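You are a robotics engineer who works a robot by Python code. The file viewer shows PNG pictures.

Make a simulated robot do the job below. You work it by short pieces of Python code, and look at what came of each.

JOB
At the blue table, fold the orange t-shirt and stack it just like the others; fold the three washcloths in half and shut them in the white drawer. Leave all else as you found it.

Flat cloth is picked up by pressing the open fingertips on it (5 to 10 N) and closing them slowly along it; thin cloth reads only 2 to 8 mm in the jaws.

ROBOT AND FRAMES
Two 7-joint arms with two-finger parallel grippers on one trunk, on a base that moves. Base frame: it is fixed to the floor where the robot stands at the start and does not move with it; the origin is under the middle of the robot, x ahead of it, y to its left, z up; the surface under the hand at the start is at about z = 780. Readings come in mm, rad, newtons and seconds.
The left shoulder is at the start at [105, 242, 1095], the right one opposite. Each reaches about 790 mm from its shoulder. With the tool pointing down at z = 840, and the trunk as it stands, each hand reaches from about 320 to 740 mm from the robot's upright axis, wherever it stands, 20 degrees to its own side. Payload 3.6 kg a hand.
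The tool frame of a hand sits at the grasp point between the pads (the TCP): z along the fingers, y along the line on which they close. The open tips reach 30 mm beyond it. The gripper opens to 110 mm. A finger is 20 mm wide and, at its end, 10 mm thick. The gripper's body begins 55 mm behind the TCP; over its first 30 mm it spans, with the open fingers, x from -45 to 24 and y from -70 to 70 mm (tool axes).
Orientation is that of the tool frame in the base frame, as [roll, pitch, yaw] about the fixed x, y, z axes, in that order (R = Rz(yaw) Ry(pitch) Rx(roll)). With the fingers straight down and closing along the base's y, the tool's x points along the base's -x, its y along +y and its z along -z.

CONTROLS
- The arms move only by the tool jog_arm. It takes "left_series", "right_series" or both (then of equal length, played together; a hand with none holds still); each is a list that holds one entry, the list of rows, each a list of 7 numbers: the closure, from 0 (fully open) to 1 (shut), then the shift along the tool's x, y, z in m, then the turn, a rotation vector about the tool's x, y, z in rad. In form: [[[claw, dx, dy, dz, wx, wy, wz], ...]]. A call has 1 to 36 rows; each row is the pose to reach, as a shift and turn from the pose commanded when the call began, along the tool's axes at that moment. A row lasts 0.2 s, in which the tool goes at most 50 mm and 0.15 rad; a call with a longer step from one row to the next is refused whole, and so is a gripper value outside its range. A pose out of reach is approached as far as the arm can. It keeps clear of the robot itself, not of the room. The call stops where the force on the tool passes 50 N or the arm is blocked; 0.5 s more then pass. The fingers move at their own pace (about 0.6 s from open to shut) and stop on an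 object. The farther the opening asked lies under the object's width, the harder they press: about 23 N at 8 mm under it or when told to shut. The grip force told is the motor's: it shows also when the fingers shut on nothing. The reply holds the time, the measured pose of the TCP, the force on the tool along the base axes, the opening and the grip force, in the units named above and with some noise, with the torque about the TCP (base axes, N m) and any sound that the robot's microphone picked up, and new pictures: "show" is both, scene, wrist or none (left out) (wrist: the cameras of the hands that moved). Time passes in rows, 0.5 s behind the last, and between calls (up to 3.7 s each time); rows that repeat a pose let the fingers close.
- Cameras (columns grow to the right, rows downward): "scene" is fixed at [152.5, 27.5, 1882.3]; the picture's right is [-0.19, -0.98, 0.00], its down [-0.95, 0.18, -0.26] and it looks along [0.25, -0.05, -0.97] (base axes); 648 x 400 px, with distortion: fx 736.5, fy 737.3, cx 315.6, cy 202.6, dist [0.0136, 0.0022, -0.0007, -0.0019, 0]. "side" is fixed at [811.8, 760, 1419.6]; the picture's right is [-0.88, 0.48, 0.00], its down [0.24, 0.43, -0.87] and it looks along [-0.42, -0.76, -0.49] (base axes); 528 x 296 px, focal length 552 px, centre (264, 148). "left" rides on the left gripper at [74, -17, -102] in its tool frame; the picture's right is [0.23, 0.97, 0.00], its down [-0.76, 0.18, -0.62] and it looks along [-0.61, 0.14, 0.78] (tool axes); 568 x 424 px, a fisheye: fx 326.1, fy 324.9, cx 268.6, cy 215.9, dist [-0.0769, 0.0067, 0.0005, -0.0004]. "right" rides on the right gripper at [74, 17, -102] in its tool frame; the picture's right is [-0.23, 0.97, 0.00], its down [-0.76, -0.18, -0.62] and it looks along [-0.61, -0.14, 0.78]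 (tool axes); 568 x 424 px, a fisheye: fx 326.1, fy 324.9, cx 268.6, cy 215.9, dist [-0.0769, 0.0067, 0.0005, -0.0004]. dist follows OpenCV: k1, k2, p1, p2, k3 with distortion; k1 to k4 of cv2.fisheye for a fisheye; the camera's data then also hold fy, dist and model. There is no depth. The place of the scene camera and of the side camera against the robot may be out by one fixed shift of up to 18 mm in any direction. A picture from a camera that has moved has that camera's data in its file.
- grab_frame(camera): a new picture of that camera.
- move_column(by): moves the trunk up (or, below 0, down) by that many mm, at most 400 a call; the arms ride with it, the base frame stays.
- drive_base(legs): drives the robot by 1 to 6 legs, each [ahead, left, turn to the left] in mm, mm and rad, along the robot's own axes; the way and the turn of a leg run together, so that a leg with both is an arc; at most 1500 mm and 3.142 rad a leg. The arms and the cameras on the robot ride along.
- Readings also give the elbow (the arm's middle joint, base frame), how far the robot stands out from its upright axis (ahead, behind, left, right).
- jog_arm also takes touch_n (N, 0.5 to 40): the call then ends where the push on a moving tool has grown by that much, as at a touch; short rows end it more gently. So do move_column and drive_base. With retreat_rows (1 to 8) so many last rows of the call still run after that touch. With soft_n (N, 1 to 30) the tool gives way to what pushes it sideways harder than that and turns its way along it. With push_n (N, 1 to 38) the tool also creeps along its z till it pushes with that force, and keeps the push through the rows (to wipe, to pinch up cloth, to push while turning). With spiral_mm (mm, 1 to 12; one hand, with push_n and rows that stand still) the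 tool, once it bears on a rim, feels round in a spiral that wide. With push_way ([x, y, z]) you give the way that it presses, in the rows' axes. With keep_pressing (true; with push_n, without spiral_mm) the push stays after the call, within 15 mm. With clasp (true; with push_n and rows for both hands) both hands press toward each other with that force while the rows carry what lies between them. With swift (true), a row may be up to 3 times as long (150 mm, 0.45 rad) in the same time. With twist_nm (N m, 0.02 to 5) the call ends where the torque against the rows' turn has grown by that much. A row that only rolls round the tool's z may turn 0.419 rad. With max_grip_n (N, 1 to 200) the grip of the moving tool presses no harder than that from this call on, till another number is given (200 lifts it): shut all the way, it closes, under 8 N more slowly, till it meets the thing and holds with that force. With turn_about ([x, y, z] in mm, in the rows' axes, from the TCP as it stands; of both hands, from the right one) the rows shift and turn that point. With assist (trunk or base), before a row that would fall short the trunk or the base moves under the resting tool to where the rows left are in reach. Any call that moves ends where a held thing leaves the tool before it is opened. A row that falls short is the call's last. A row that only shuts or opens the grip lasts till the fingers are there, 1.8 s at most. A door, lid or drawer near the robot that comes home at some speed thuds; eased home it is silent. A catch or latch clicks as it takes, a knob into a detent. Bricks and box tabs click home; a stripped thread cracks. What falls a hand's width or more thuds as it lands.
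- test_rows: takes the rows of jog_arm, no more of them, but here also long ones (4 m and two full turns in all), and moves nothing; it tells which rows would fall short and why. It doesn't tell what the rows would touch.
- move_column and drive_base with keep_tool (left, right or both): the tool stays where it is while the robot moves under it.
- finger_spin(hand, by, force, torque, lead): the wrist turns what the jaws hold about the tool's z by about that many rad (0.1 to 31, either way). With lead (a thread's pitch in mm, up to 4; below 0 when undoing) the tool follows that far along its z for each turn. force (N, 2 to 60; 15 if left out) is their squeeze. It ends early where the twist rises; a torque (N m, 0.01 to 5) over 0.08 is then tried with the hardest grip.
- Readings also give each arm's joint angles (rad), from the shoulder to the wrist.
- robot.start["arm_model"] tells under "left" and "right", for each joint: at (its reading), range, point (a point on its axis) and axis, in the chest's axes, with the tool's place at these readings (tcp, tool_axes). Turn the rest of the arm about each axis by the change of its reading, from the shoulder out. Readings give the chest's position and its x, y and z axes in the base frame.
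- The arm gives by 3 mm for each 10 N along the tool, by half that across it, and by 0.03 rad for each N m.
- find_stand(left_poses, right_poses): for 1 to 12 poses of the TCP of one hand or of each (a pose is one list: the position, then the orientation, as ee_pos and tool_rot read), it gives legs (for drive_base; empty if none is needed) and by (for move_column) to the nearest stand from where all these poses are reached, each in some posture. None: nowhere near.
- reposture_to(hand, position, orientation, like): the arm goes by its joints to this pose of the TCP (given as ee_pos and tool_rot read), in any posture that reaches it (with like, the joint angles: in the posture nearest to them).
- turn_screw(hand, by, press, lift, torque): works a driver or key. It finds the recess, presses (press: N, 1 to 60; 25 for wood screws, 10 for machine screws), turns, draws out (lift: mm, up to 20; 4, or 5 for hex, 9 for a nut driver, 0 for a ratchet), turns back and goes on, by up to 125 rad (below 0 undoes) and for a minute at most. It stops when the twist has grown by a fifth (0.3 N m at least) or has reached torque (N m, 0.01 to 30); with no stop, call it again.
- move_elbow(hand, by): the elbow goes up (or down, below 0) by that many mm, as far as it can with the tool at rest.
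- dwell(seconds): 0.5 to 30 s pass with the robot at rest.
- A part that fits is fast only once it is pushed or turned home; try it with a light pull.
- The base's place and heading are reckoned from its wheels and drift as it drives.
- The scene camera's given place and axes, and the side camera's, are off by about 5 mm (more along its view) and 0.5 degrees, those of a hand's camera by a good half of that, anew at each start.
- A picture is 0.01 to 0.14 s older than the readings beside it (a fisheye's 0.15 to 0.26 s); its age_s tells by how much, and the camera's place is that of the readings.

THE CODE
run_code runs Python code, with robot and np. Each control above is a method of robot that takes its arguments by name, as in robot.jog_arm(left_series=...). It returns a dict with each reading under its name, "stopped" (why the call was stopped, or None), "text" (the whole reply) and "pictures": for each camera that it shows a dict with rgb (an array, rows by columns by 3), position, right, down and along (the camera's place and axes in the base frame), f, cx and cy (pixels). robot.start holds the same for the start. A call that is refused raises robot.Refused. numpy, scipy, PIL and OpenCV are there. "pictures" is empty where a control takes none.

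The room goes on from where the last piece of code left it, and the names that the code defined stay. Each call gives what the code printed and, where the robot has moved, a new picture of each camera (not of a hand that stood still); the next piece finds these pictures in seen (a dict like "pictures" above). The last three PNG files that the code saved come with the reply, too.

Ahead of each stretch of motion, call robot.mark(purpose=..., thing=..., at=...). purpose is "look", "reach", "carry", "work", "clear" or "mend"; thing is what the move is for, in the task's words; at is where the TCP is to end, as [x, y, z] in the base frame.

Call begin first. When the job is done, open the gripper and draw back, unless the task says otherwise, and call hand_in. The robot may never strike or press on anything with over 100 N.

Request:
begin()

```text
The code runs in /workdir/runs/start0.
time: 0.0
left_ee_pos: [484.2, 189.6, 1006.2]
left_tool_rot: [3.141, 0.007, -3.133]
left_contact_force: [0.0, 0.0, 0.0]
left_torque: [0.0, 0.0, 0.0]
left_finger_gap: 110.0
left_gripper_force: 0.1
left_joint angles: [2.053, 0.773, -1.545, 1.909, 2.506, -2.091, 1.874]
left_elbow: [341.0, 439.2, 1154.1]
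right_ee_pos: [372.7, -179.7, 1013.1]
right_tool_rot: [3.138, -0.005, 3.134]
right_contact_force: [0.0, 0.0, 0.0]
right_torque: [0.0, 0.0, 0.0]
right_finger_gap: 110.0
right_gripper_force: 0.0
right_joint angles: [1.967, 0.853, -1.318, 2.313, -2.014, 2.204, -2.409]
right_elbow: [327.0, -458.0, 1137.0]
trunk travel left (down, up): [-212.0, 551.0]
robot x, y, heading: [-1.0, 1.0, 0.002]
stands out: [540.0, 270.0, 500.0, 530.0]
chest position: [85.6, -0.0, 1099.2]
chest axes: [[0.9714, 0.0, -0.2374], [0.0, 1.0, 0.0], [0.2374, 0.0, 0.9714]]
at 0 s; pictures: scene, right, left, side
```

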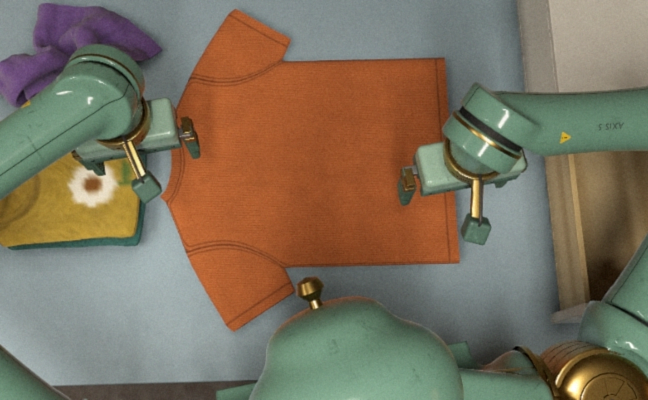

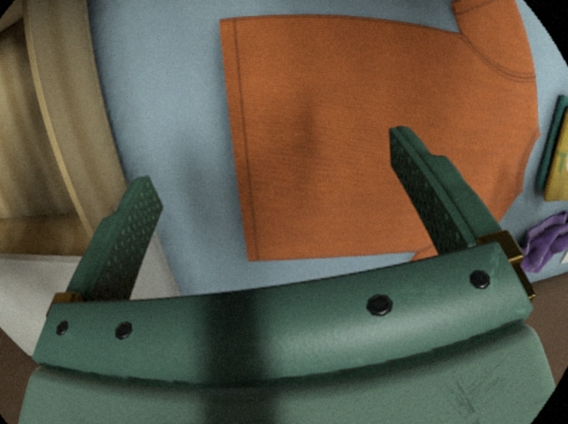

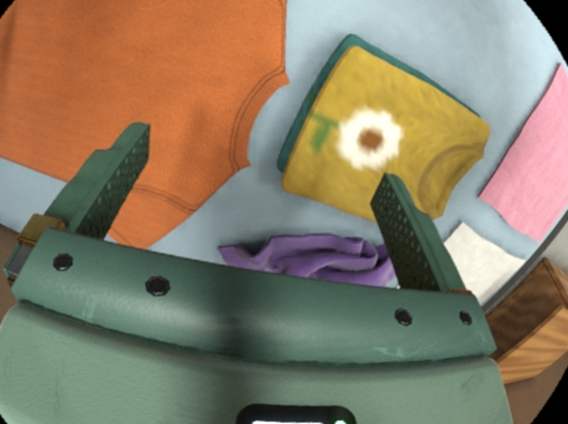

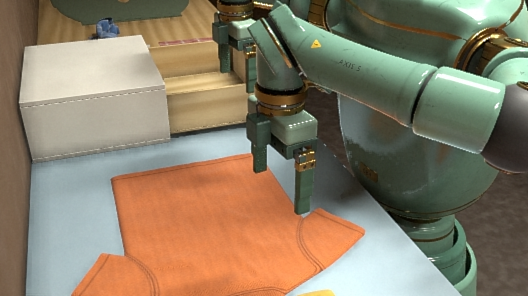

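```python
import numpy as np, cv2, os
from PIL import Image
print(robot.start.keys())
for k,p in robot.start['pictures'].items():
    print(k, {kk:(vv if kk!='rgb' else vv.shape) for kk,vv in p.items()})
print(robot.start['arm_model'])
print(robot.start['text'])
print(os.getcwd(), os.listdir('.'))
def save(img,name,s=2):
    im=Image.fromarray(np.asarray(img).astype(np.uint8))
    im=im.resize((int(im.width*s),int(im.height*s)),Image.LANCZOS); im.save(name)
P0=robot.start['pictures']
save(P0['scene']['rgb'],'a_scene.png',2.4)
save(P0['left']['rgb'],'a_left.png',2.4)
save(P0['side']['rgb'],'a_side.png',2.6)
```

```text
dict_keys(['stopped', 'text', 'time', 'left_ee_pos', 'left_tool_rot', 'left_contact_force', 'left_torque', 'left_finger_gap', 'left_gripper_force', 'left_joint angles', 'left_elbow', 'right_ee_pos', 'right_tool_rot', 'right_contact_force', 'right_torque', 'right_finger_gap', 'right_gripper_force', 'right_joint angles', 'right_elbow', 'trunk travel left (down, up)', 'robot x, y, heading', 'stands out', 'chest position', 'chest axes', 'pictures', 'arm_model'])
scene {'position': array([ 152.5,   27.5, 1882.3]), 'right': array([-0.1869, -0.9824,  0.    ]), 'down': array([-0.9498,  0.1807, -0.2553]), 'along': array([ 0.2508, -0.0477, -0.9669]), 'f': 736.5, 'cx': 315.6, 'cy': 202.6, 'fy': 737.3, 'dist': array([ 0.0136,  0.0022, -0.0007, -0.0019,  0.    ]), 'model': 'radial', 'age_s': 0.093, 'rgb': (400, 648, 3)}
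right {'position': array([ 299.7, -162.7, 1116.4]), 'right': array([0.2347, 0.9721, 0.0038]), 'down': array([ 0.7632, -0.1867,  0.6187]), 'along': array([ 0.6021, -0.1423, -0.7857]), 'f': 326.1, 'cx': 268.6, 'cy': 215.9, 'fy': 324.9, 'dist': array([-0.0769,  0.0067,  0.0005, -0.0004]), 'model': 'fisheye', 'age_s': 0.229, 'rgb': (424, 568, 3)}
left {'position': array([ 410.2,  171.2, 1108.7]), 'right': array([-0.2351,  0.9719,  0.    ]), 'down': array([0.7562, 0.183 , 0.6283]), 'along': array([ 0.6107,  0.1477, -0.778 ]), 'f': 326.1, 'cx': 268.6, 'cy': 215.9, 'fy': 324.9, 'dist': array([-0.0769,  0.0067,  0.0005, -0.0004]), 'model': 'fisheye', 'age_s': 0.202, 'rgb': (424, 568, 3)}
side {'position': array([ 811.8,  760. , 1419.6]), 'right': array([-0.8777,  0.4793,  0.    ]), 'down': array([ 0.2351,  0.4306, -0.8714]), 'along': array([-0.4176, -0.7648, -0.4906]), 'f': 552.3, 'cx': 264.0, 'cy': 148.0, 'age_s': 0.035, 'rgb': (296, 528, 3)}
{'left': {'at': [2.05268, 0.77248, -1.54392, 1.90974, 2.50699, -2.09178, 1.87431], 'range': [[-1.15192, 2.96706], [-0.40143, 2.56563], [-2.56563, 2.56563], [0.03491, 2.51327], [-2.86234, 2.86234], [-2.86234, 2.86234], [-3.00197, 3.00197]], 'point': [[19.6, 173.7, 0.1], [19.6, 241.7, 0.1], [79.0, 307.0, 31.2], [235.2, 438.6, 113.8], [291.8, 367.3, 146.3], [362.4, 189.6, 188.9], [375.8, 189.6, 135.5]], 'axis': [[0.0, -1.0, 0.0], [-0.4637, 0.0, 0.886], [-0.6345, -0.698, -0.3321], [0.4802, -0.0192, -0.877], [-0.3604, 0.9072, -0.2172], [-0.9256, 0.2514, 0.2828], [-0.2442, -0.0004, 0.9697]], 'slides': [False, False, False, False, False, False, False], 'tcp': [408.7, 189.7, 4.6], 'tool_axes': [[-0.9697, -0.0087, -0.2441], [-0.0086, 1.0, -0.0017], [0.2442, 0.0004, -0.9697]]}, 'right': {'at': [1.96681, 0.85382, -1.31755, 2.31204, -2.01324, 2.20435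, -2.40803], 'range': [[-1.15192, 2.96706], [-0.40143, 2.56563], [-2.56563, 2.56563], [0.03491, 2.51327], [-2.86234, 2.86234], [-2.86234, 2.86234], [-3.00197, 3.00197]], 'point': [[19.6, -173.7, 0.1], [19.6, -241.7, 0.1], [76.4, -312.3, 23.8], [225.6, -458.3, 94.2], [251.4, -371.9, 128.8], [254.5, -180.3, 169.3], [267.3, -180.1, 115.9]], 'axis': [[0.0, -1.0, 0.0], [0.386, 0.0, -0.9225], [0.6062, -0.7538, 0.2537], [-0.548, -0.1646, 0.8201], [0.0159, 0.9782, 0.207], [-0.4433, 0.6493, -0.618], [0.2331, 0.0039, -0.9725]], 'slides': [False, False, False, False, False, False, False], 'tcp': [298.8, -179.6, -15.4], 'tool_axes': [[-0.9724, 0.0071, -0.233], [0.006, 1.0, 0.0055], [0.2331, 0.0039, -0.9725]]}}
time: 0.0
left_ee_pos: [484.2, 189.6, 1006.2]
left_tool_rot: [3.141, 0.007, -3.133]
left_contact_force: [0.0, 0.0, 0.0]
left_torque: [0.0, 0.0, 0.0]
left_finger_gap: 110.0
left_gripper_force: 0.1
left_joint angles: [2.053, 0.773, -1.545, 1.909, 2.506, -2.091, 1.874]
left_elbow: [341.0, 439.2, 1154.1]
right_ee_pos: [372.7, -179.7, 1013.1]
right_tool_rot: [3.138, -0.005, 3.134]
right_contact_force: [0.0, 0.0, 0.0]
right_torque: [0.0, 0.0, 0.0]
right_finger_gap: 110.0
right_gripper_force: 0.0
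right_joint angles: [1.967, 0.853, -1.318, 2.313, -2.014, 2.204, -2.409]
right_elbow: [327.0, -458.0, 1137.0]
trunk travel left (down, up): [-212.0, 551.0]
robot x, y, heading: [-1.0, 1.0, 0.002]
stands out: [540.0, 270.0, 500.0, 530.0]
chest position: [85.6, -0.0, 1099.2]
chest axes: [[0.9714, 0.0, -0.2374], [0.0, 1.0, 0.0], [0.2374, 0.0, 0.9714]]
/workdir/runs/start0 ['now.json', '.link', '.new', '.mark', '.shown', 'printed.txt', 'pics']
at 0 s; pictures: a_scene.png, a_left.png, a_side.png
```

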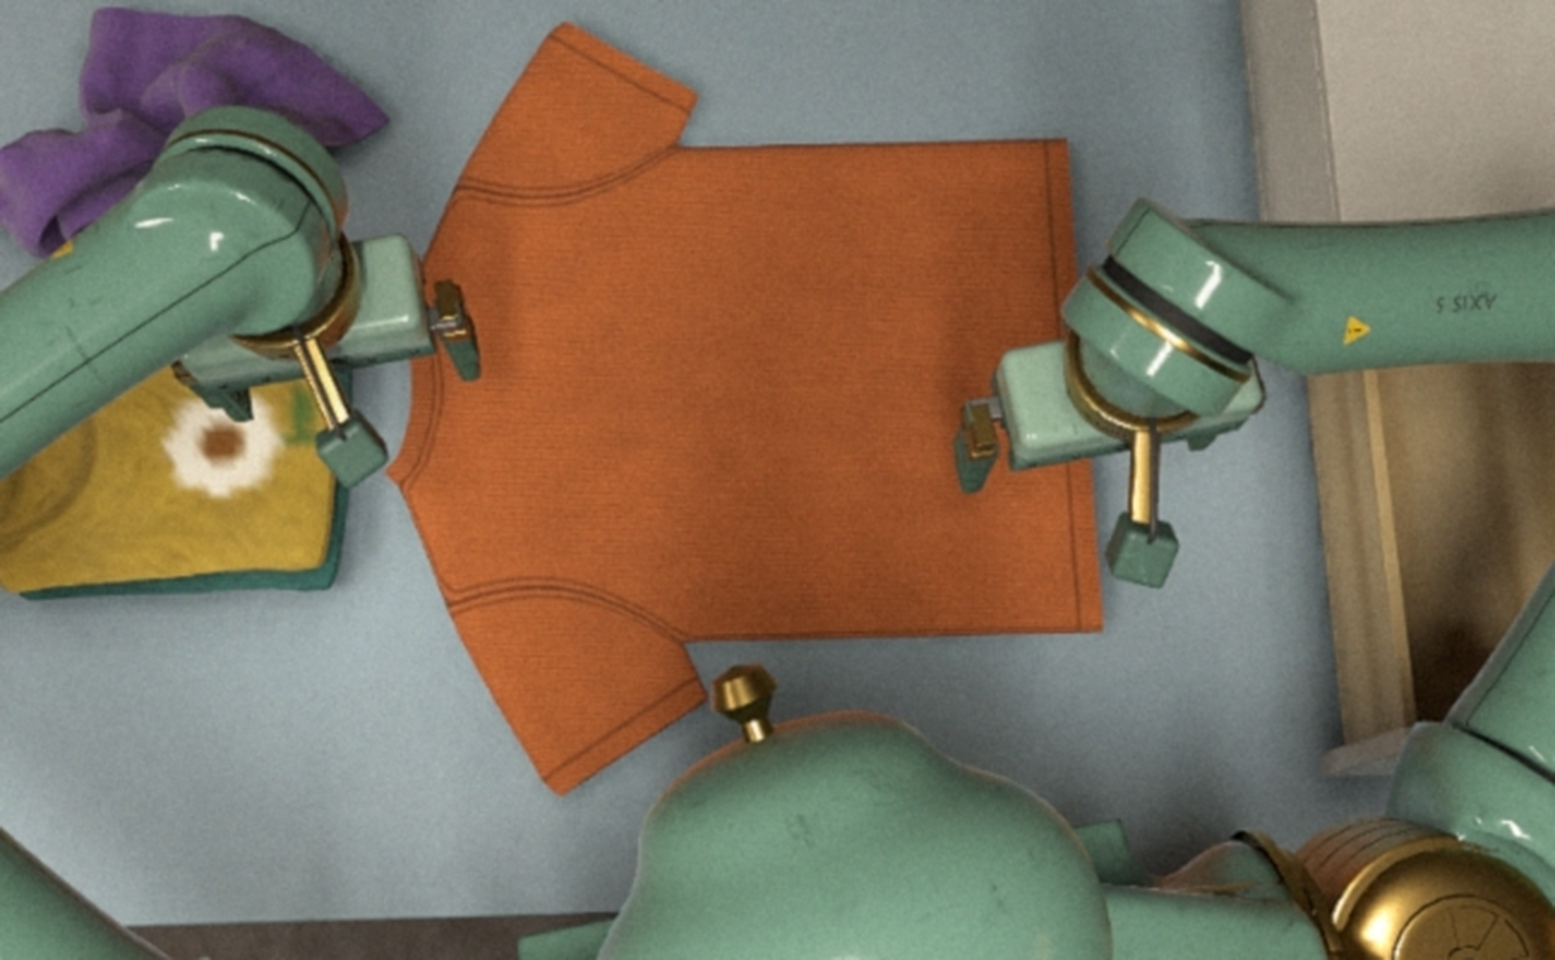

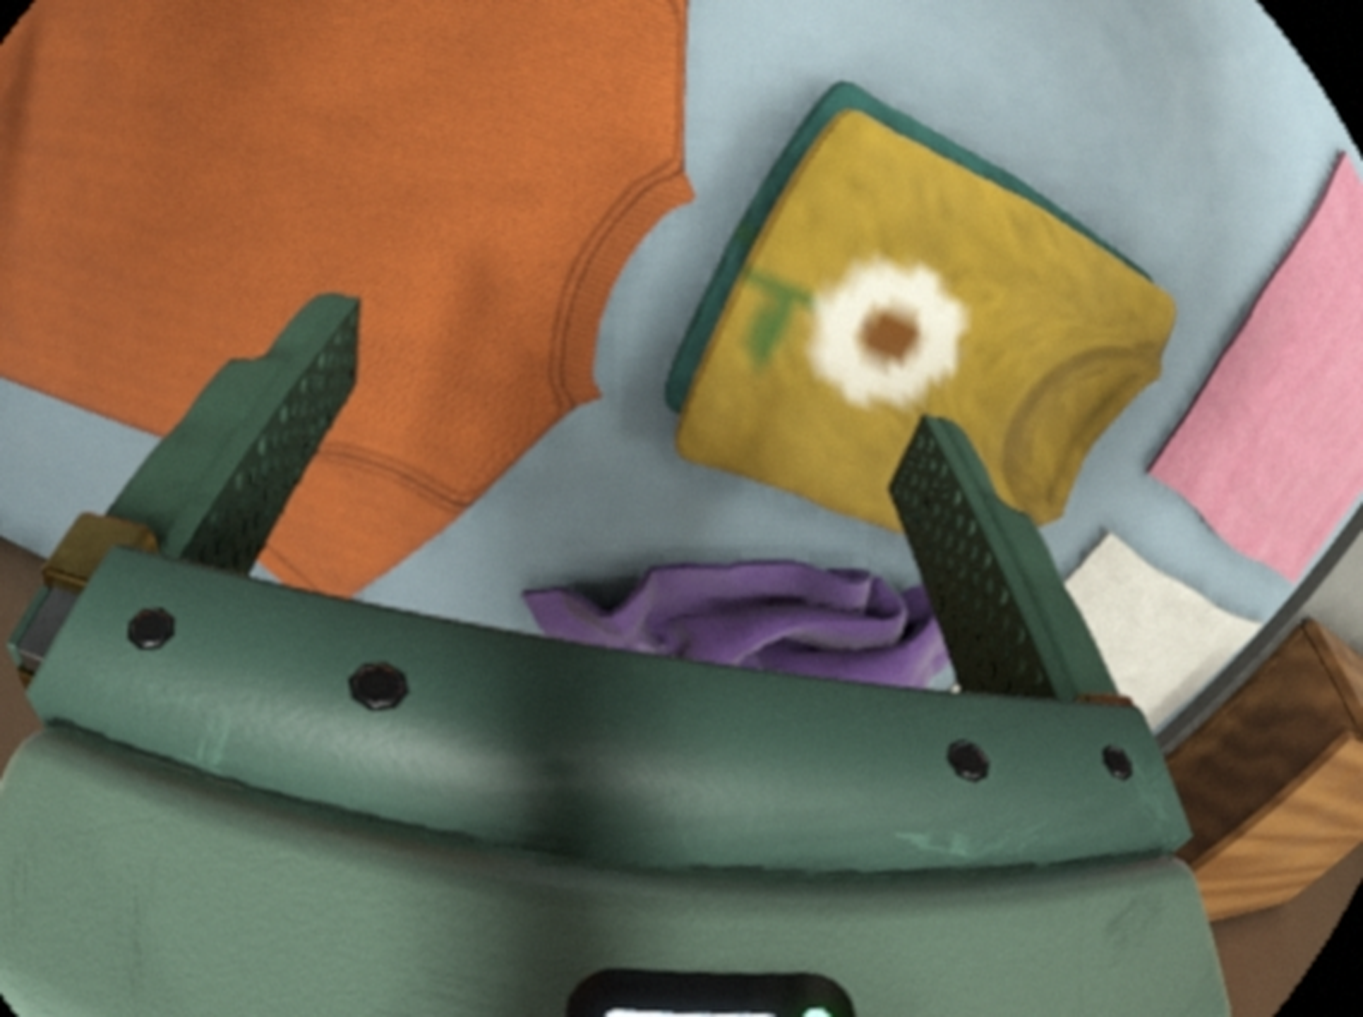

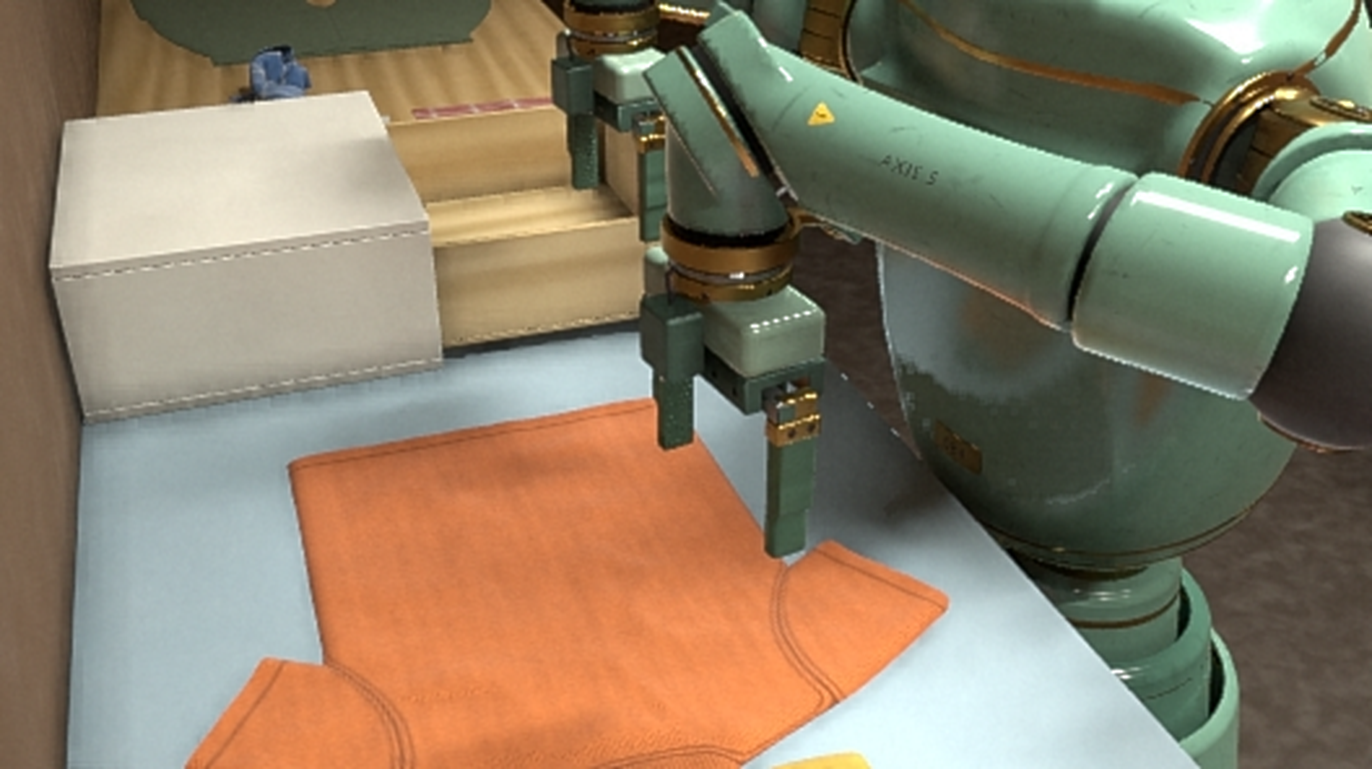

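```python
from scipy.spatial.transform import Rotation as Rot
def proj(p,X):
    X=np.asarray(X,float); sh=X.shape[:-1]; X=X.reshape(-1,3)-p['position']
    x=X@p['right']; y=X@p['down']; z=X@p['along']
    f=p['f']; fy=p.get('fy',f); m=p.get('model',None)
    if m=='fisheye':
        r=np.hypot(x,y); th=np.arctan2(r,z); k=p['dist']
        td=th*(1+k[0]*th**2+k[1]*th**4+k[2]*th**6+k[3]*th**8)
        s=td/np.maximum(r,1e-9); u=x*s; v=y*s
        u[th>1.45]=1e3
    else:
        zz=np.where(z>1,z,np.nan); u=x/zz; v=y/zz
        if m=='radial':
            k1,k2,p1,p2,k3=p['dist']; r2=u*u+v*v; a=1+k1*r2+k2*r2*r2+k3*r2**3
            u,v=u*a+2*p1*u*v+p2*(r2+2*u*u), v*a+p1*(r2+2*v*v)+2*p2*u*v
    return np.stack([u*f+p['cx'],v*fy+p['cy']],-1).reshape(sh+(2,))
def ray(p,uv):
    f=p['f']; fy=p.get('fy',f); m=p.get('model',None)
    K=np.array([[f,0,p['cx']],[0,fy,p['cy']],[0,0,1.]])
    uv=np.asarray(uv,float).reshape(-1,1,2)
    if m=='fisheye':
        xy=(uv[:,0]-[p['cx'],p['cy']])/[f,fy]; td=np.linalg.norm(xy,axis=1); th=td.copy(); k=p['dist']
        for _ in range(20):
            g=th*(1+k[0]*th**2+k[1]*th**4+k[2]*th**6+k[3]*th**8)-td
            dg=1+3*k[0]*th**2+5*k[1]*th**4+7*k[2]*th**6+9*k[3]*th**8
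            th-=g/dg
        d=np.c_[xy/np.maximum(td,1e-9)[:,None]*np.sin(th)[:,None],np.cos(th)]
    else:
        xy=cv2.undistortPoints(uv,K,np.asarray(p.get('dist',np.zeros(5)),float))[:,0]
        d=np.c_[xy,np.ones(len(xy))]
    D=d@np.array([p['right'],p['down'],p['along']])
    return D/np.linalg.norm(D,axis=1)[:,None]
def onz(p,uv,z=780):
    D=ray(p,uv); t=(z-p['position'][2])/D[:,2]
    return p['position']+D*t[:,None]
def tri(obs):
    A=np.zeros((3,3)); b=np.zeros(3)
    for p,uv in obs:
        d=ray(p,uv)[0]; M=np.eye(3)-np.outer(d,d); A+=M; b+=M@p['position']
    X=np.linalg.solve(A,b)
    return X,[np.round(proj(p,X)-np.array(uv),1) for p,uv in obs]
def ortho(p,xr=(100,900),yr=(-600,900),z=780,s=1.0,grid=100,name=None,pts=None):
    # up = +x, left = +y
    H=int((xr[1]-xr[0])*s); W=int((yr[1]-yr[0])*s)
    xs=xr[1]-(np.arange(H)+.5)/s; ys=yr[1]-(np.arange(W)+.5)/s
    X=np.stack(list(np.meshgrid(xs,ys,indexing='ij'))+[np.full((H,W),z)],-1)
    uv=np.nan_to_num(proj(p,X),nan=-1e3).astype(np.float32)
    im=cv2.remap(p['rgb'],uv[...,0],uv[...,1],cv2.INTER_CUBIC)
    im=np.ascontiguousarray(im)
    if grid:
        ov=im.copy()
        for x in range(int(np.ceil(xr[0]/grid))*grid,xr[1]+1,grid):
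            r=int((xr[1]-x)*s); cv2.line(ov,(0,r),(W,r),(255,255,255),1)
        for y in range(int(np.ceil(yr[0]/grid))*grid,yr[1]+1,grid):
            c=int((yr[1]-y)*s); cv2.line(ov,(c,0),(c,H),(255,255,255),1)
        im=cv2.addWeighted(im,.72,ov,.28,0)
        for x in range(int(np.ceil(xr[0]/grid))*grid,xr[1]+1,grid):
            r=int((xr[1]-x)*s); cv2.putText(im,str(x),(2,r-2),0,.45,(255,255,0),1)
        for y in range(int(np.ceil(yr[0]/grid))*grid,yr[1]+1,grid):
            c=int((yr[1]-y)*s); cv2.putText(im,str(y),(c+2,12),0,.45,(255,255,0),1)
    if pts is not None:
        for q in pts: cv2.circle(im,(int((yr[1]-q[1])*s),int((xr[1]-q[0])*s)),3,(255,0,0),-1)
    if name: Image.fromarray(im).save(name)
    return im
ortho(P0['scene'],name='o_scene.png');ortho(P0['left'],name='o_left.png');ortho(P0['right'],name='o_right.png')
```

```text
at 0 s; pictures: o_scene.png, o_left.png, o_right.png
```

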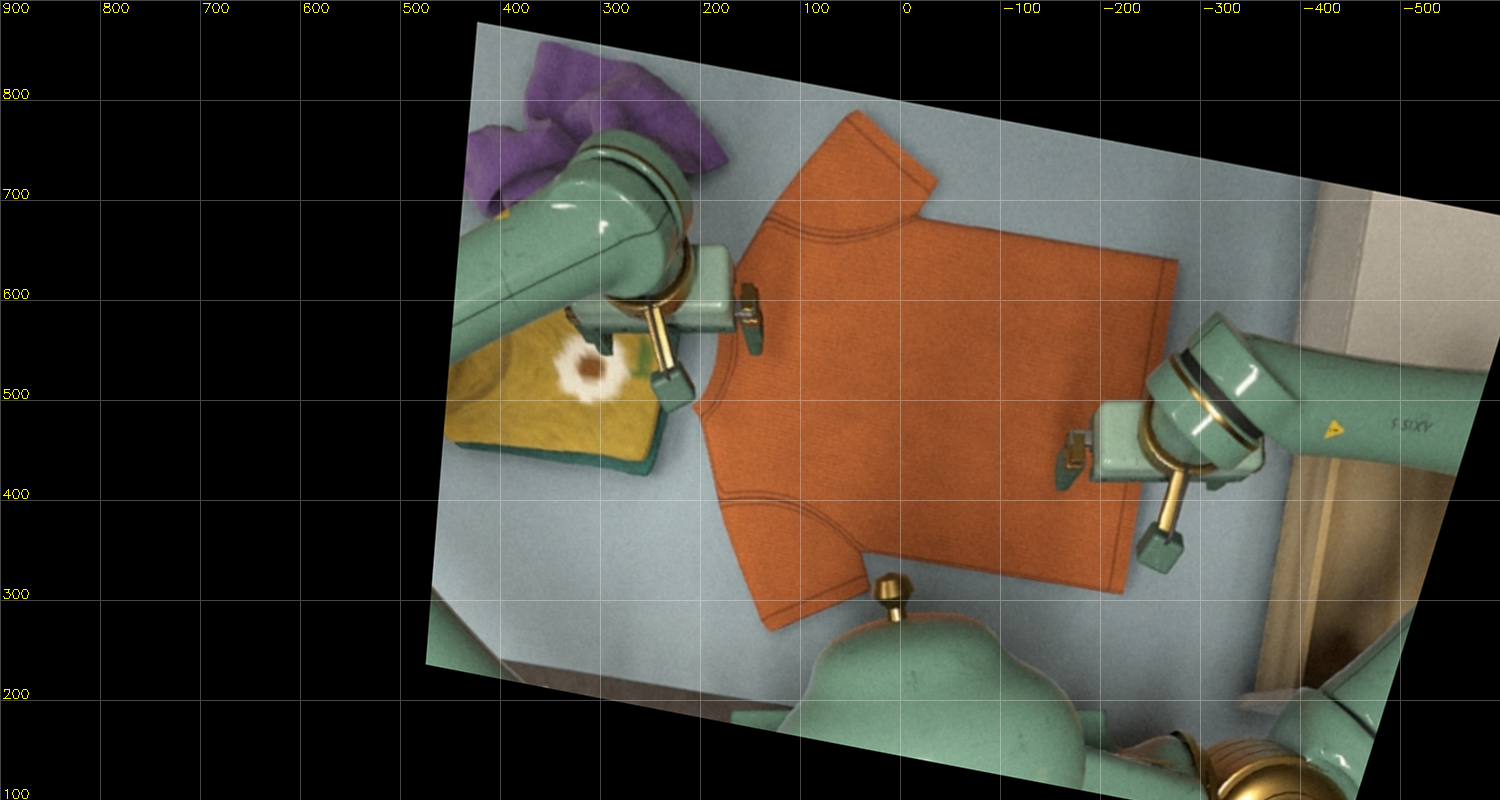

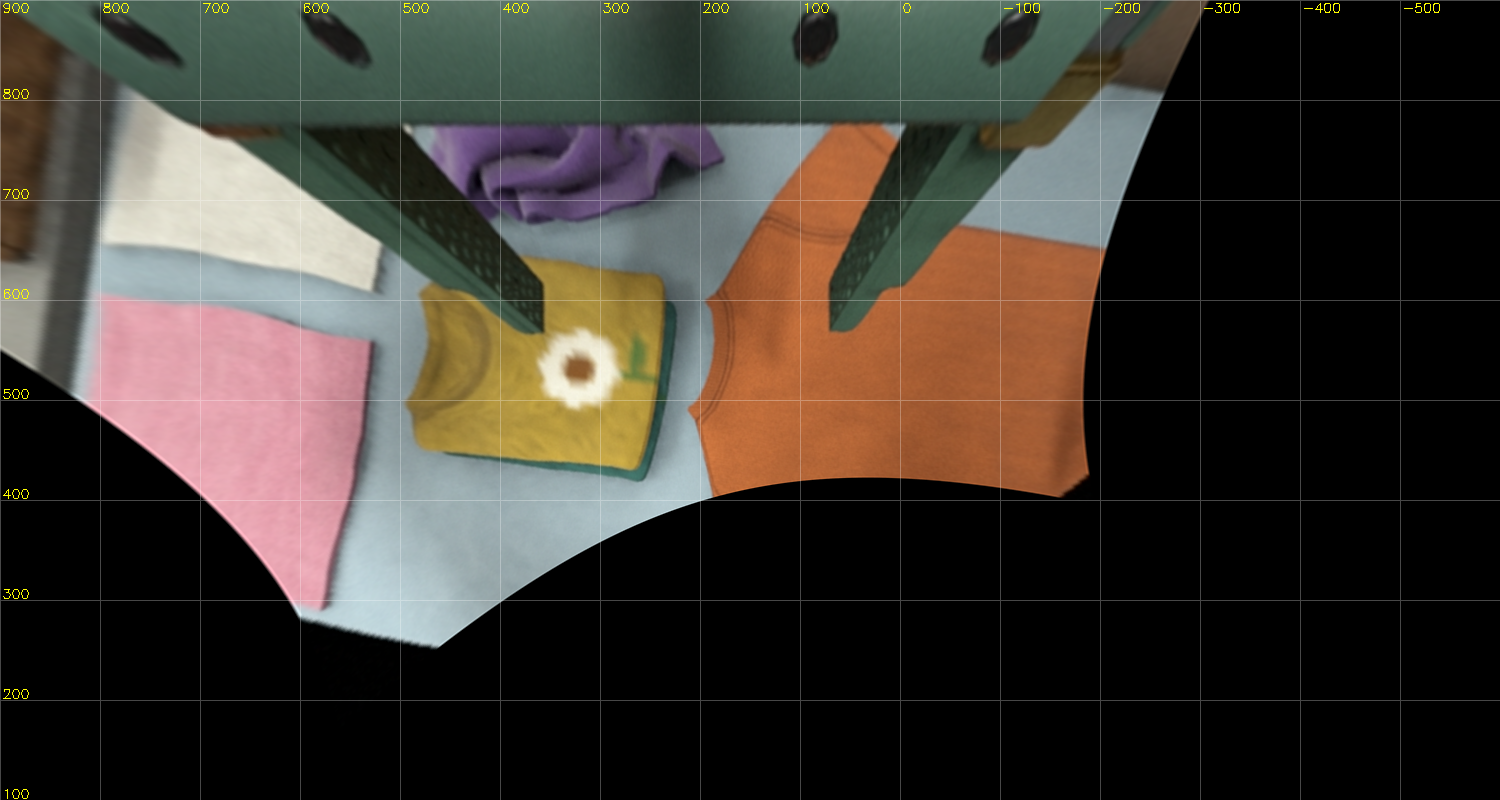

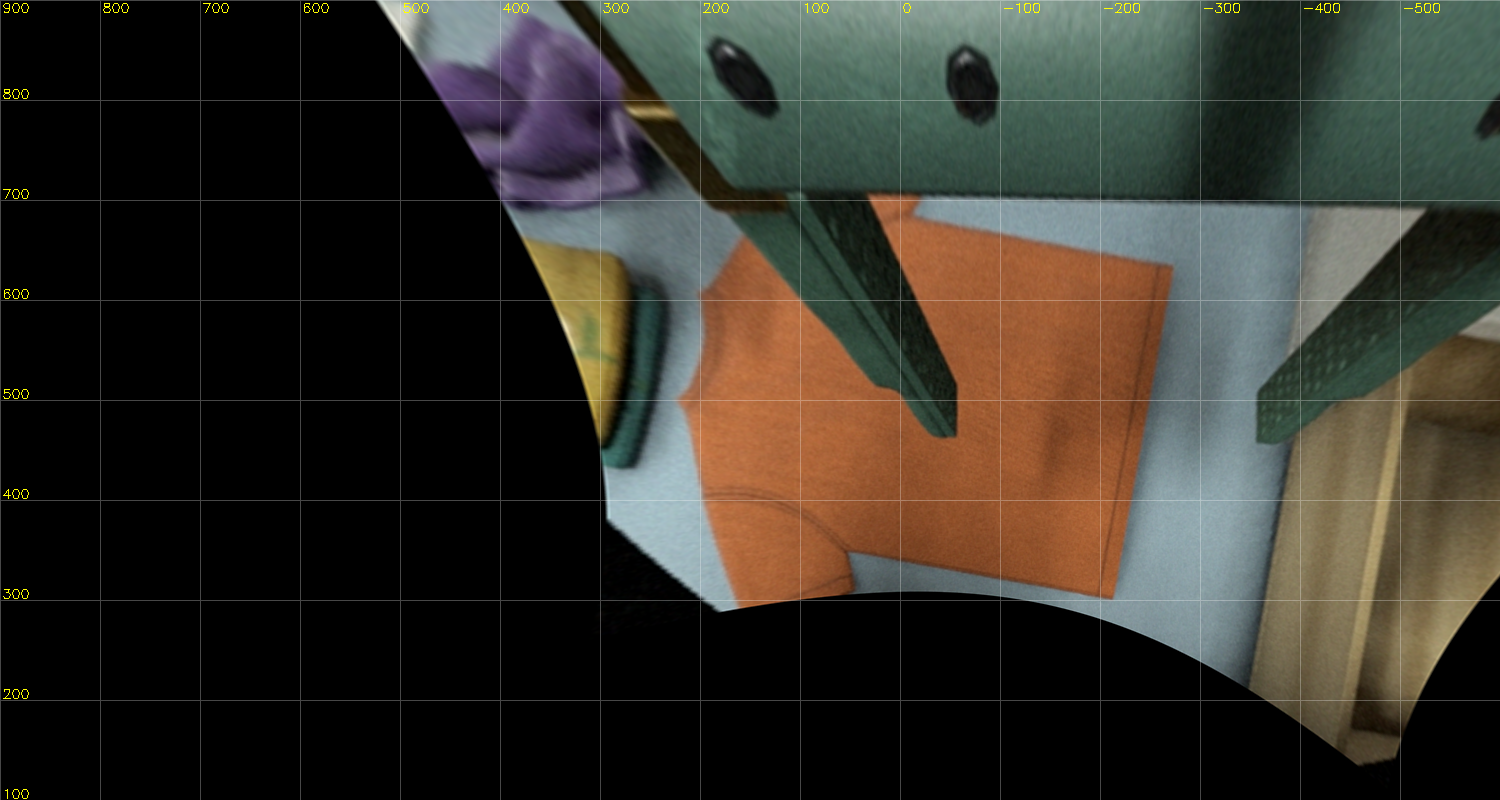

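```python
def crop(p,box,s,name,step=20):
    img=p['rgb'] if isinstance(p,dict) else p
    x0,y0,x1,y1=box
    im=cv2.resize(img[y0:y1,x0:x1],None,fx=s,fy=s,interpolation=cv2.INTER_CUBIC)
    im=np.ascontiguousarray(im)
    for x in range((x0//step+1)*step,x1,step):
        c=int((x-x0+.5)*s); cv2.line(im,(c,0),(c,8),(255,255,0),1); cv2.putText(im,str(x),(c-12,20),0,.4,(255,255,0),1)
    for y in range((y0//step+1)*step,y1,step):
        r=int((y-y0+.5)*s); cv2.line(im,(0,r),(8,r),(255,255,0),1); cv2.putText(im,str(y),(10,r+4),0,.4,(255,255,0),1)
    Image.fromarray(im).save(name)
# stack several frames for less grain
def avg(cam,n=6):
    fr=[robot.grab_frame(camera=cam)['pictures'][cam] for _ in range(n)]
    p=dict(fr[-1]); p['rgb']=np.mean([f['rgb'] for f in fr],0).astype(np.uint8); return p
A0={c:avg(c,3) for c in ['scene','side','left','right']}
crop(A0['left'],(200,0,568,320),4,'c1.png')
crop(A0['right'],(0,0,568,424),2.5,'c2.png')
crop(A0['side'],(0,0,300,200),5,'c3.png')
```

```text
at 0 s; pictures: c1.png, c2.png, c3.png
```

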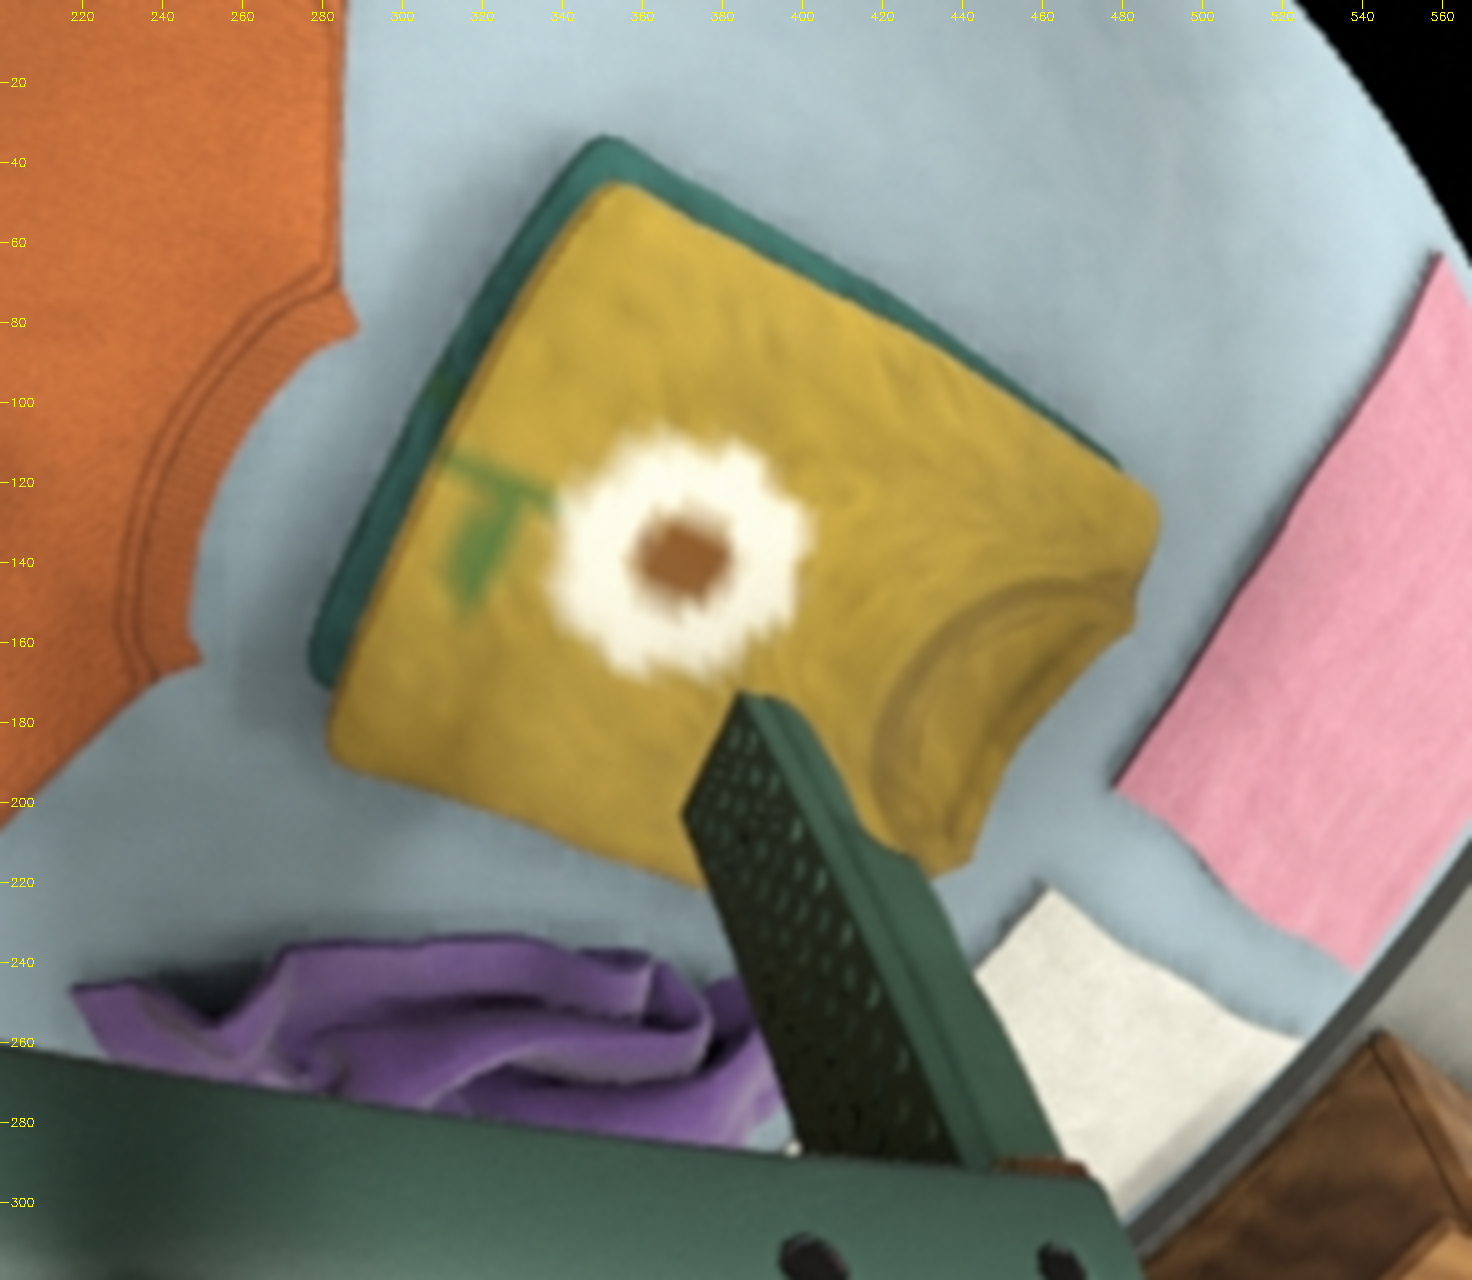

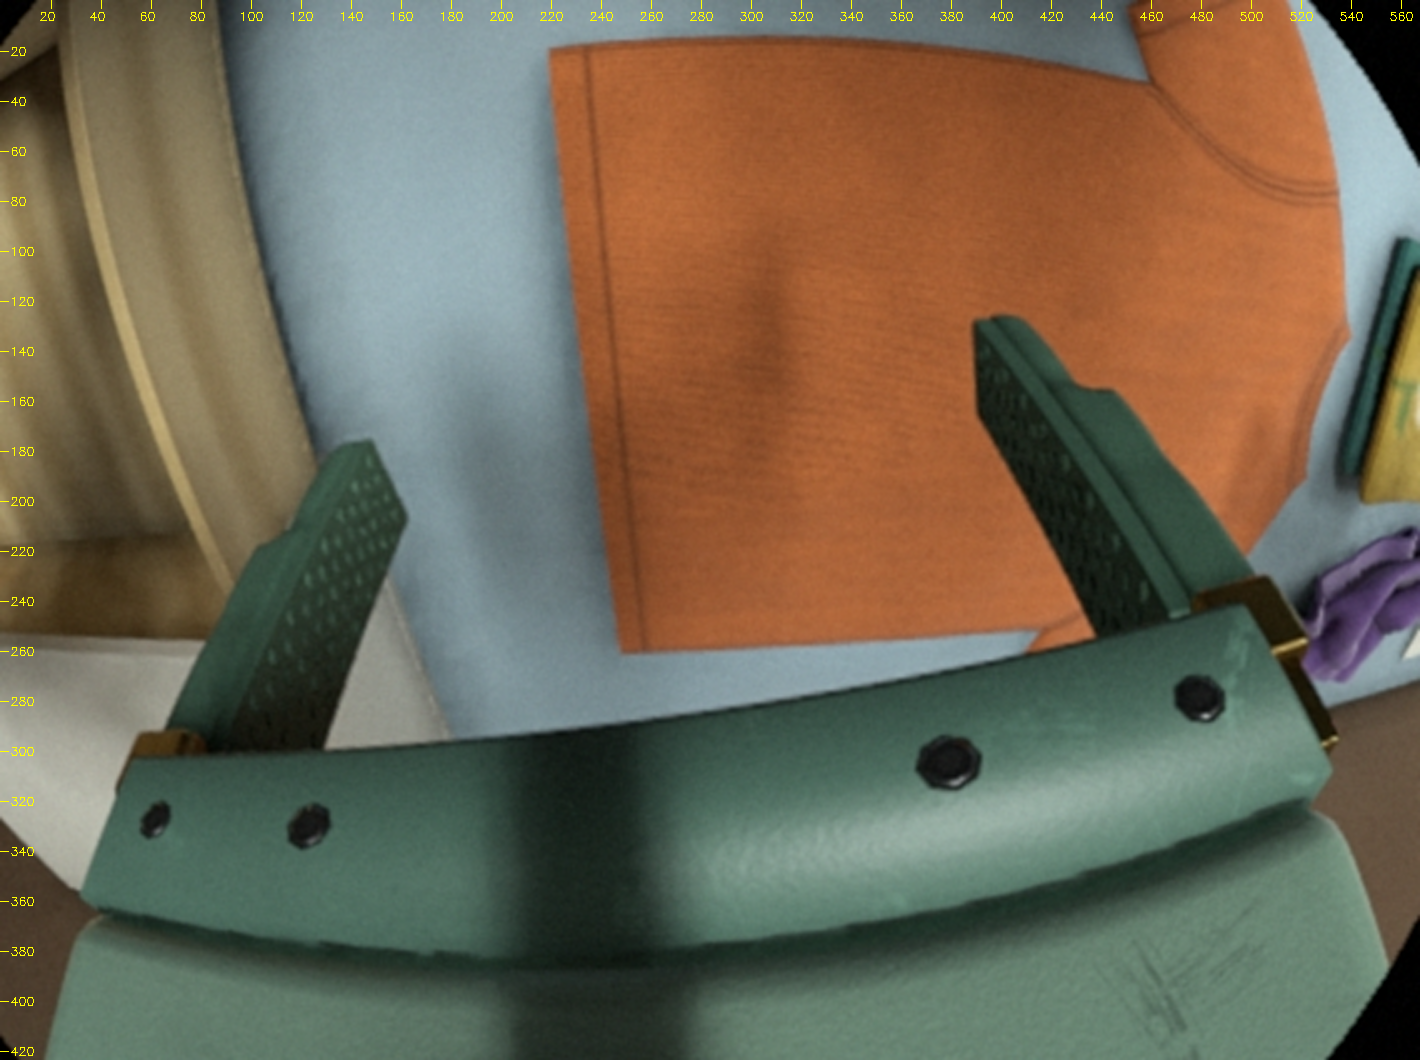

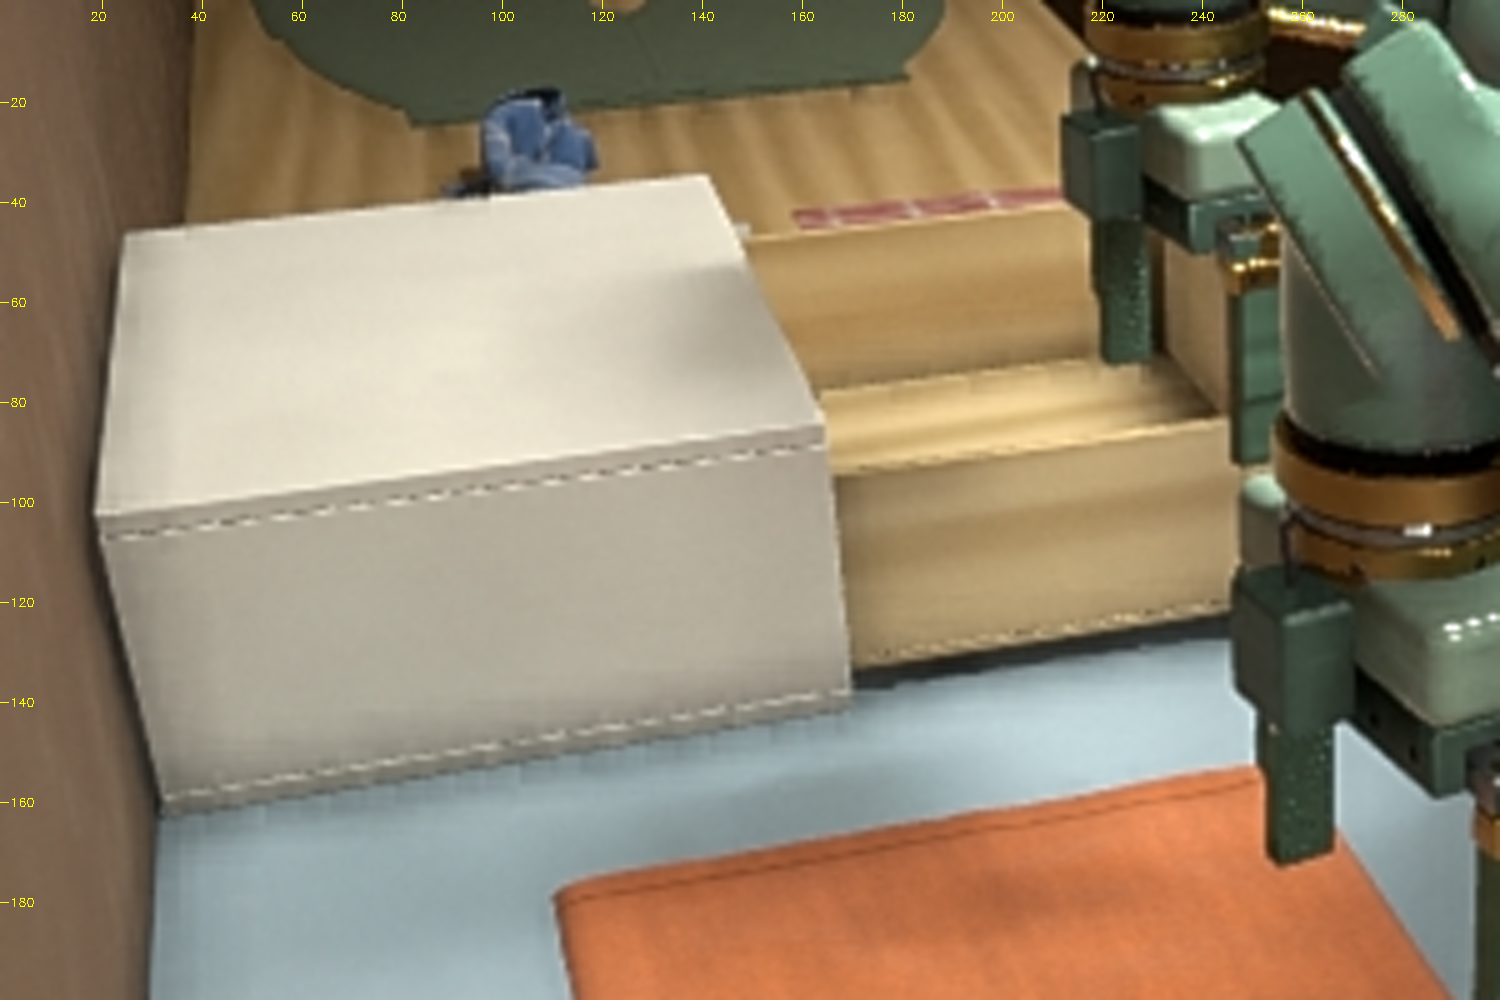

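```python
S,D_,L_,R_=A0['scene'],A0['side'],A0['left'],A0['right']
k=1/2.4
def sc(x,y): return (x*k-.5+.2,y*k-.5+.2)
pts={
'hem_near':[(S,sc(1102,631)),(R_,(219.3,18.5))],
'hem_far':[(S,sc(1066,139)),(R_,(247.8,261)),(D_,(110.5,177.5))],
'pit_near':[(S,sc(687,642)),(R_,(459.5,32.5)),(D_,(785/2.6-.3,565/2.6-.3))],
'pit_far':[(S,sc(680,147)),(R_,(416,251)),(D_,(323/2.6-.3,663/2.6-.3))],
'collar_near':[(S,sc(386,472)),(R_,(539,134)),(L_,(289.3,81.5))],
'sl_near_out':[(S,sc(560,797)),(D_,(949/2.6-.3,601/2.6-.3))],
'flower':[(S,sc(219,444)),(L_,(370,139.5))],
'purple_c':[(S,sc(390,120)),(L_,(217,246.5))],
'yel_corner':[(S,sc(322,563)),(L_,(352,45.5))],
'green_corner':[(S,sc(332,587)),(L_,(349.5,33.5))],
'leaf':[(S,sc(304,402)),(L_,(317,140)),(R_,(560,143))],
}
for n,o in pts.items():
    X,e=tri(o); print(n,X.round(1),e)
for n,uv in dict(cab_bl=(31.5,162),cab_fl=(169.5,141)).items(): print(n,onz(D_,uv,780),onz(D_,uv,775))
```

```text
hem_near [ 298.4 -205.9  841.9] [array([-2.1, -0.6]), array([-3.6, -0.7])]
hem_far [ 627.2 -271.9  789.4] [array([-1.2,  4.9]), array([-0.2,  1.5]), array([-2.8, -0.7])]
pit_near [344.1  42.2 790.8] [array([-4. ,  1.8]), array([-2.4, -2. ]), array([-2.8, -1.4])]
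pit_far [672.7 -15.7 788.5] [array([-1.4,  3.6]), array([-0.1, -0.3]), array([-3.5, -1.4])]
collar_near [490.2 207.9 790.3] [array([-1.6,  0.1]), array([ 0.3, -1.9]), array([-3.8,  1.7])]
sl_near_out [263.  132.5 786.8] [array([-1.8,  2.9]), array([-2.7, -0.4])]
flower [513.6 297.8 829.7] [array([0.1, 0.8]), array([-0.4,  1. ])]
purple_c [740.  173.3 779. ] [array([-1.4, -0.2]), array([-1.4, -0.8])]
yel_corner [427.2 245.5 836.6] [array([-1.5, -0.3]), array([-2. , -1.5])]
green_corner [418.1 247.3 808.5] [array([-1.6, -0.2]), array([-2.1, -1.3])]
leaf [524.7 250.5 813.3] [array([-1.7,  8.7]), array([ 2.1, -8.9]), array([-1.2, 13.6])]
cab_bl [[ 759.20625827 -432.21759685  780.        ]] [[ 758.7951127  -441.53762184  775.        ]]
cab_fl [[ 451.15424789 -376.69813817  780.        ]] [[ 448.33494088 -385.58414613  775.        ]]
at 0 s; pictures: none, as the robot has not moved
```

```python
TA=-np.radians(9.3)
EV=np.array([np.cos(TA),np.sin(TA),0]); EU=np.array([-np.sin(TA),np.cos(TA),0]); EZ=np.array([0,0,1.])
def W(v,u,z): return v*EV+u*EU+z*EZ
def T(X): X=np.asarray(X,float); return np.stack([X@EV,X@EU,X[...,2]],-1)
def tmap(p,vr=(150,850),ur=(-400,600),z=785,s=1.5,grid=50,name=None,pts=None,lines=None):
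    H=int((vr[1]-vr[0])*s); Wd=int((ur[1]-ur[0])*s)
    vs=vr[1]-(np.arange(H)+.5)/s; us=ur[1]-(np.arange(Wd)+.5)/s
    VV,UU=np.meshgrid(vs,us,indexing='ij')
    X=VV[...,None]*EV+UU[...,None]*EU+z*EZ
    uv=np.nan_to_num(proj(p,X),nan=-1e3).astype(np.float32)
    im=np.ascontiguousarray(cv2.remap(p['rgb'],uv[...,0],uv[...,1],cv2.INTER_CUBIC))
    if grid:
        ov=im.copy()
        gv=range(int(np.ceil(vr[0]/grid))*grid,vr[1]+1,grid); gu=range(int(np.ceil(ur[0]/grid))*grid,ur[1]+1,grid)
        for x in gv: r=int((vr[1]-x)*s); cv2.line(ov,(0,r),(Wd,r),(255,255,255),1)
        for y in gu: c=int((ur[1]-y)*s); cv2.line(ov,(c,0),(c,H),(255,255,255),1)
        im=cv2.addWeighted(im,.78,ov,.22,0)
        for x in gv: r=int((vr[1]-x)*s); cv2.putText(im,str(x),(2,r-2),0,.45,(255,255,0),1)
        for y in gu: c=int((ur[1]-y)*s); cv2.putText(im,str(y),(c+2,12),0,.45,(255,255,0),1)
    px=lambda q:(int((ur[1]-q[1])*s),int((vr[1]-q[0])*s))
    if pts is not None:
        for q in pts: cv2.circle(im,px(q),3,(0,0,255),-1)
    if lines is not None:
        for l in lines:
            for a,b in zip(l[:-1],l[1:]): cv2.line(im,px(a),px(b),(0,255,255),1)
    if name: Image.fromarray(im).save(name)
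    return im
tmap(S,name='t1.png',z=786)
tmap(L_,vr=(330,650),ur=(250,600),z=826,s=3.5,grid=25,name='t2.png')
tmap(D_,vr=(150,850),ur=(-800,400),z=786,s=1.2,name='t3.png')
```

```text
at 0 s; pictures: t1.png, t2.png, t3.png
```

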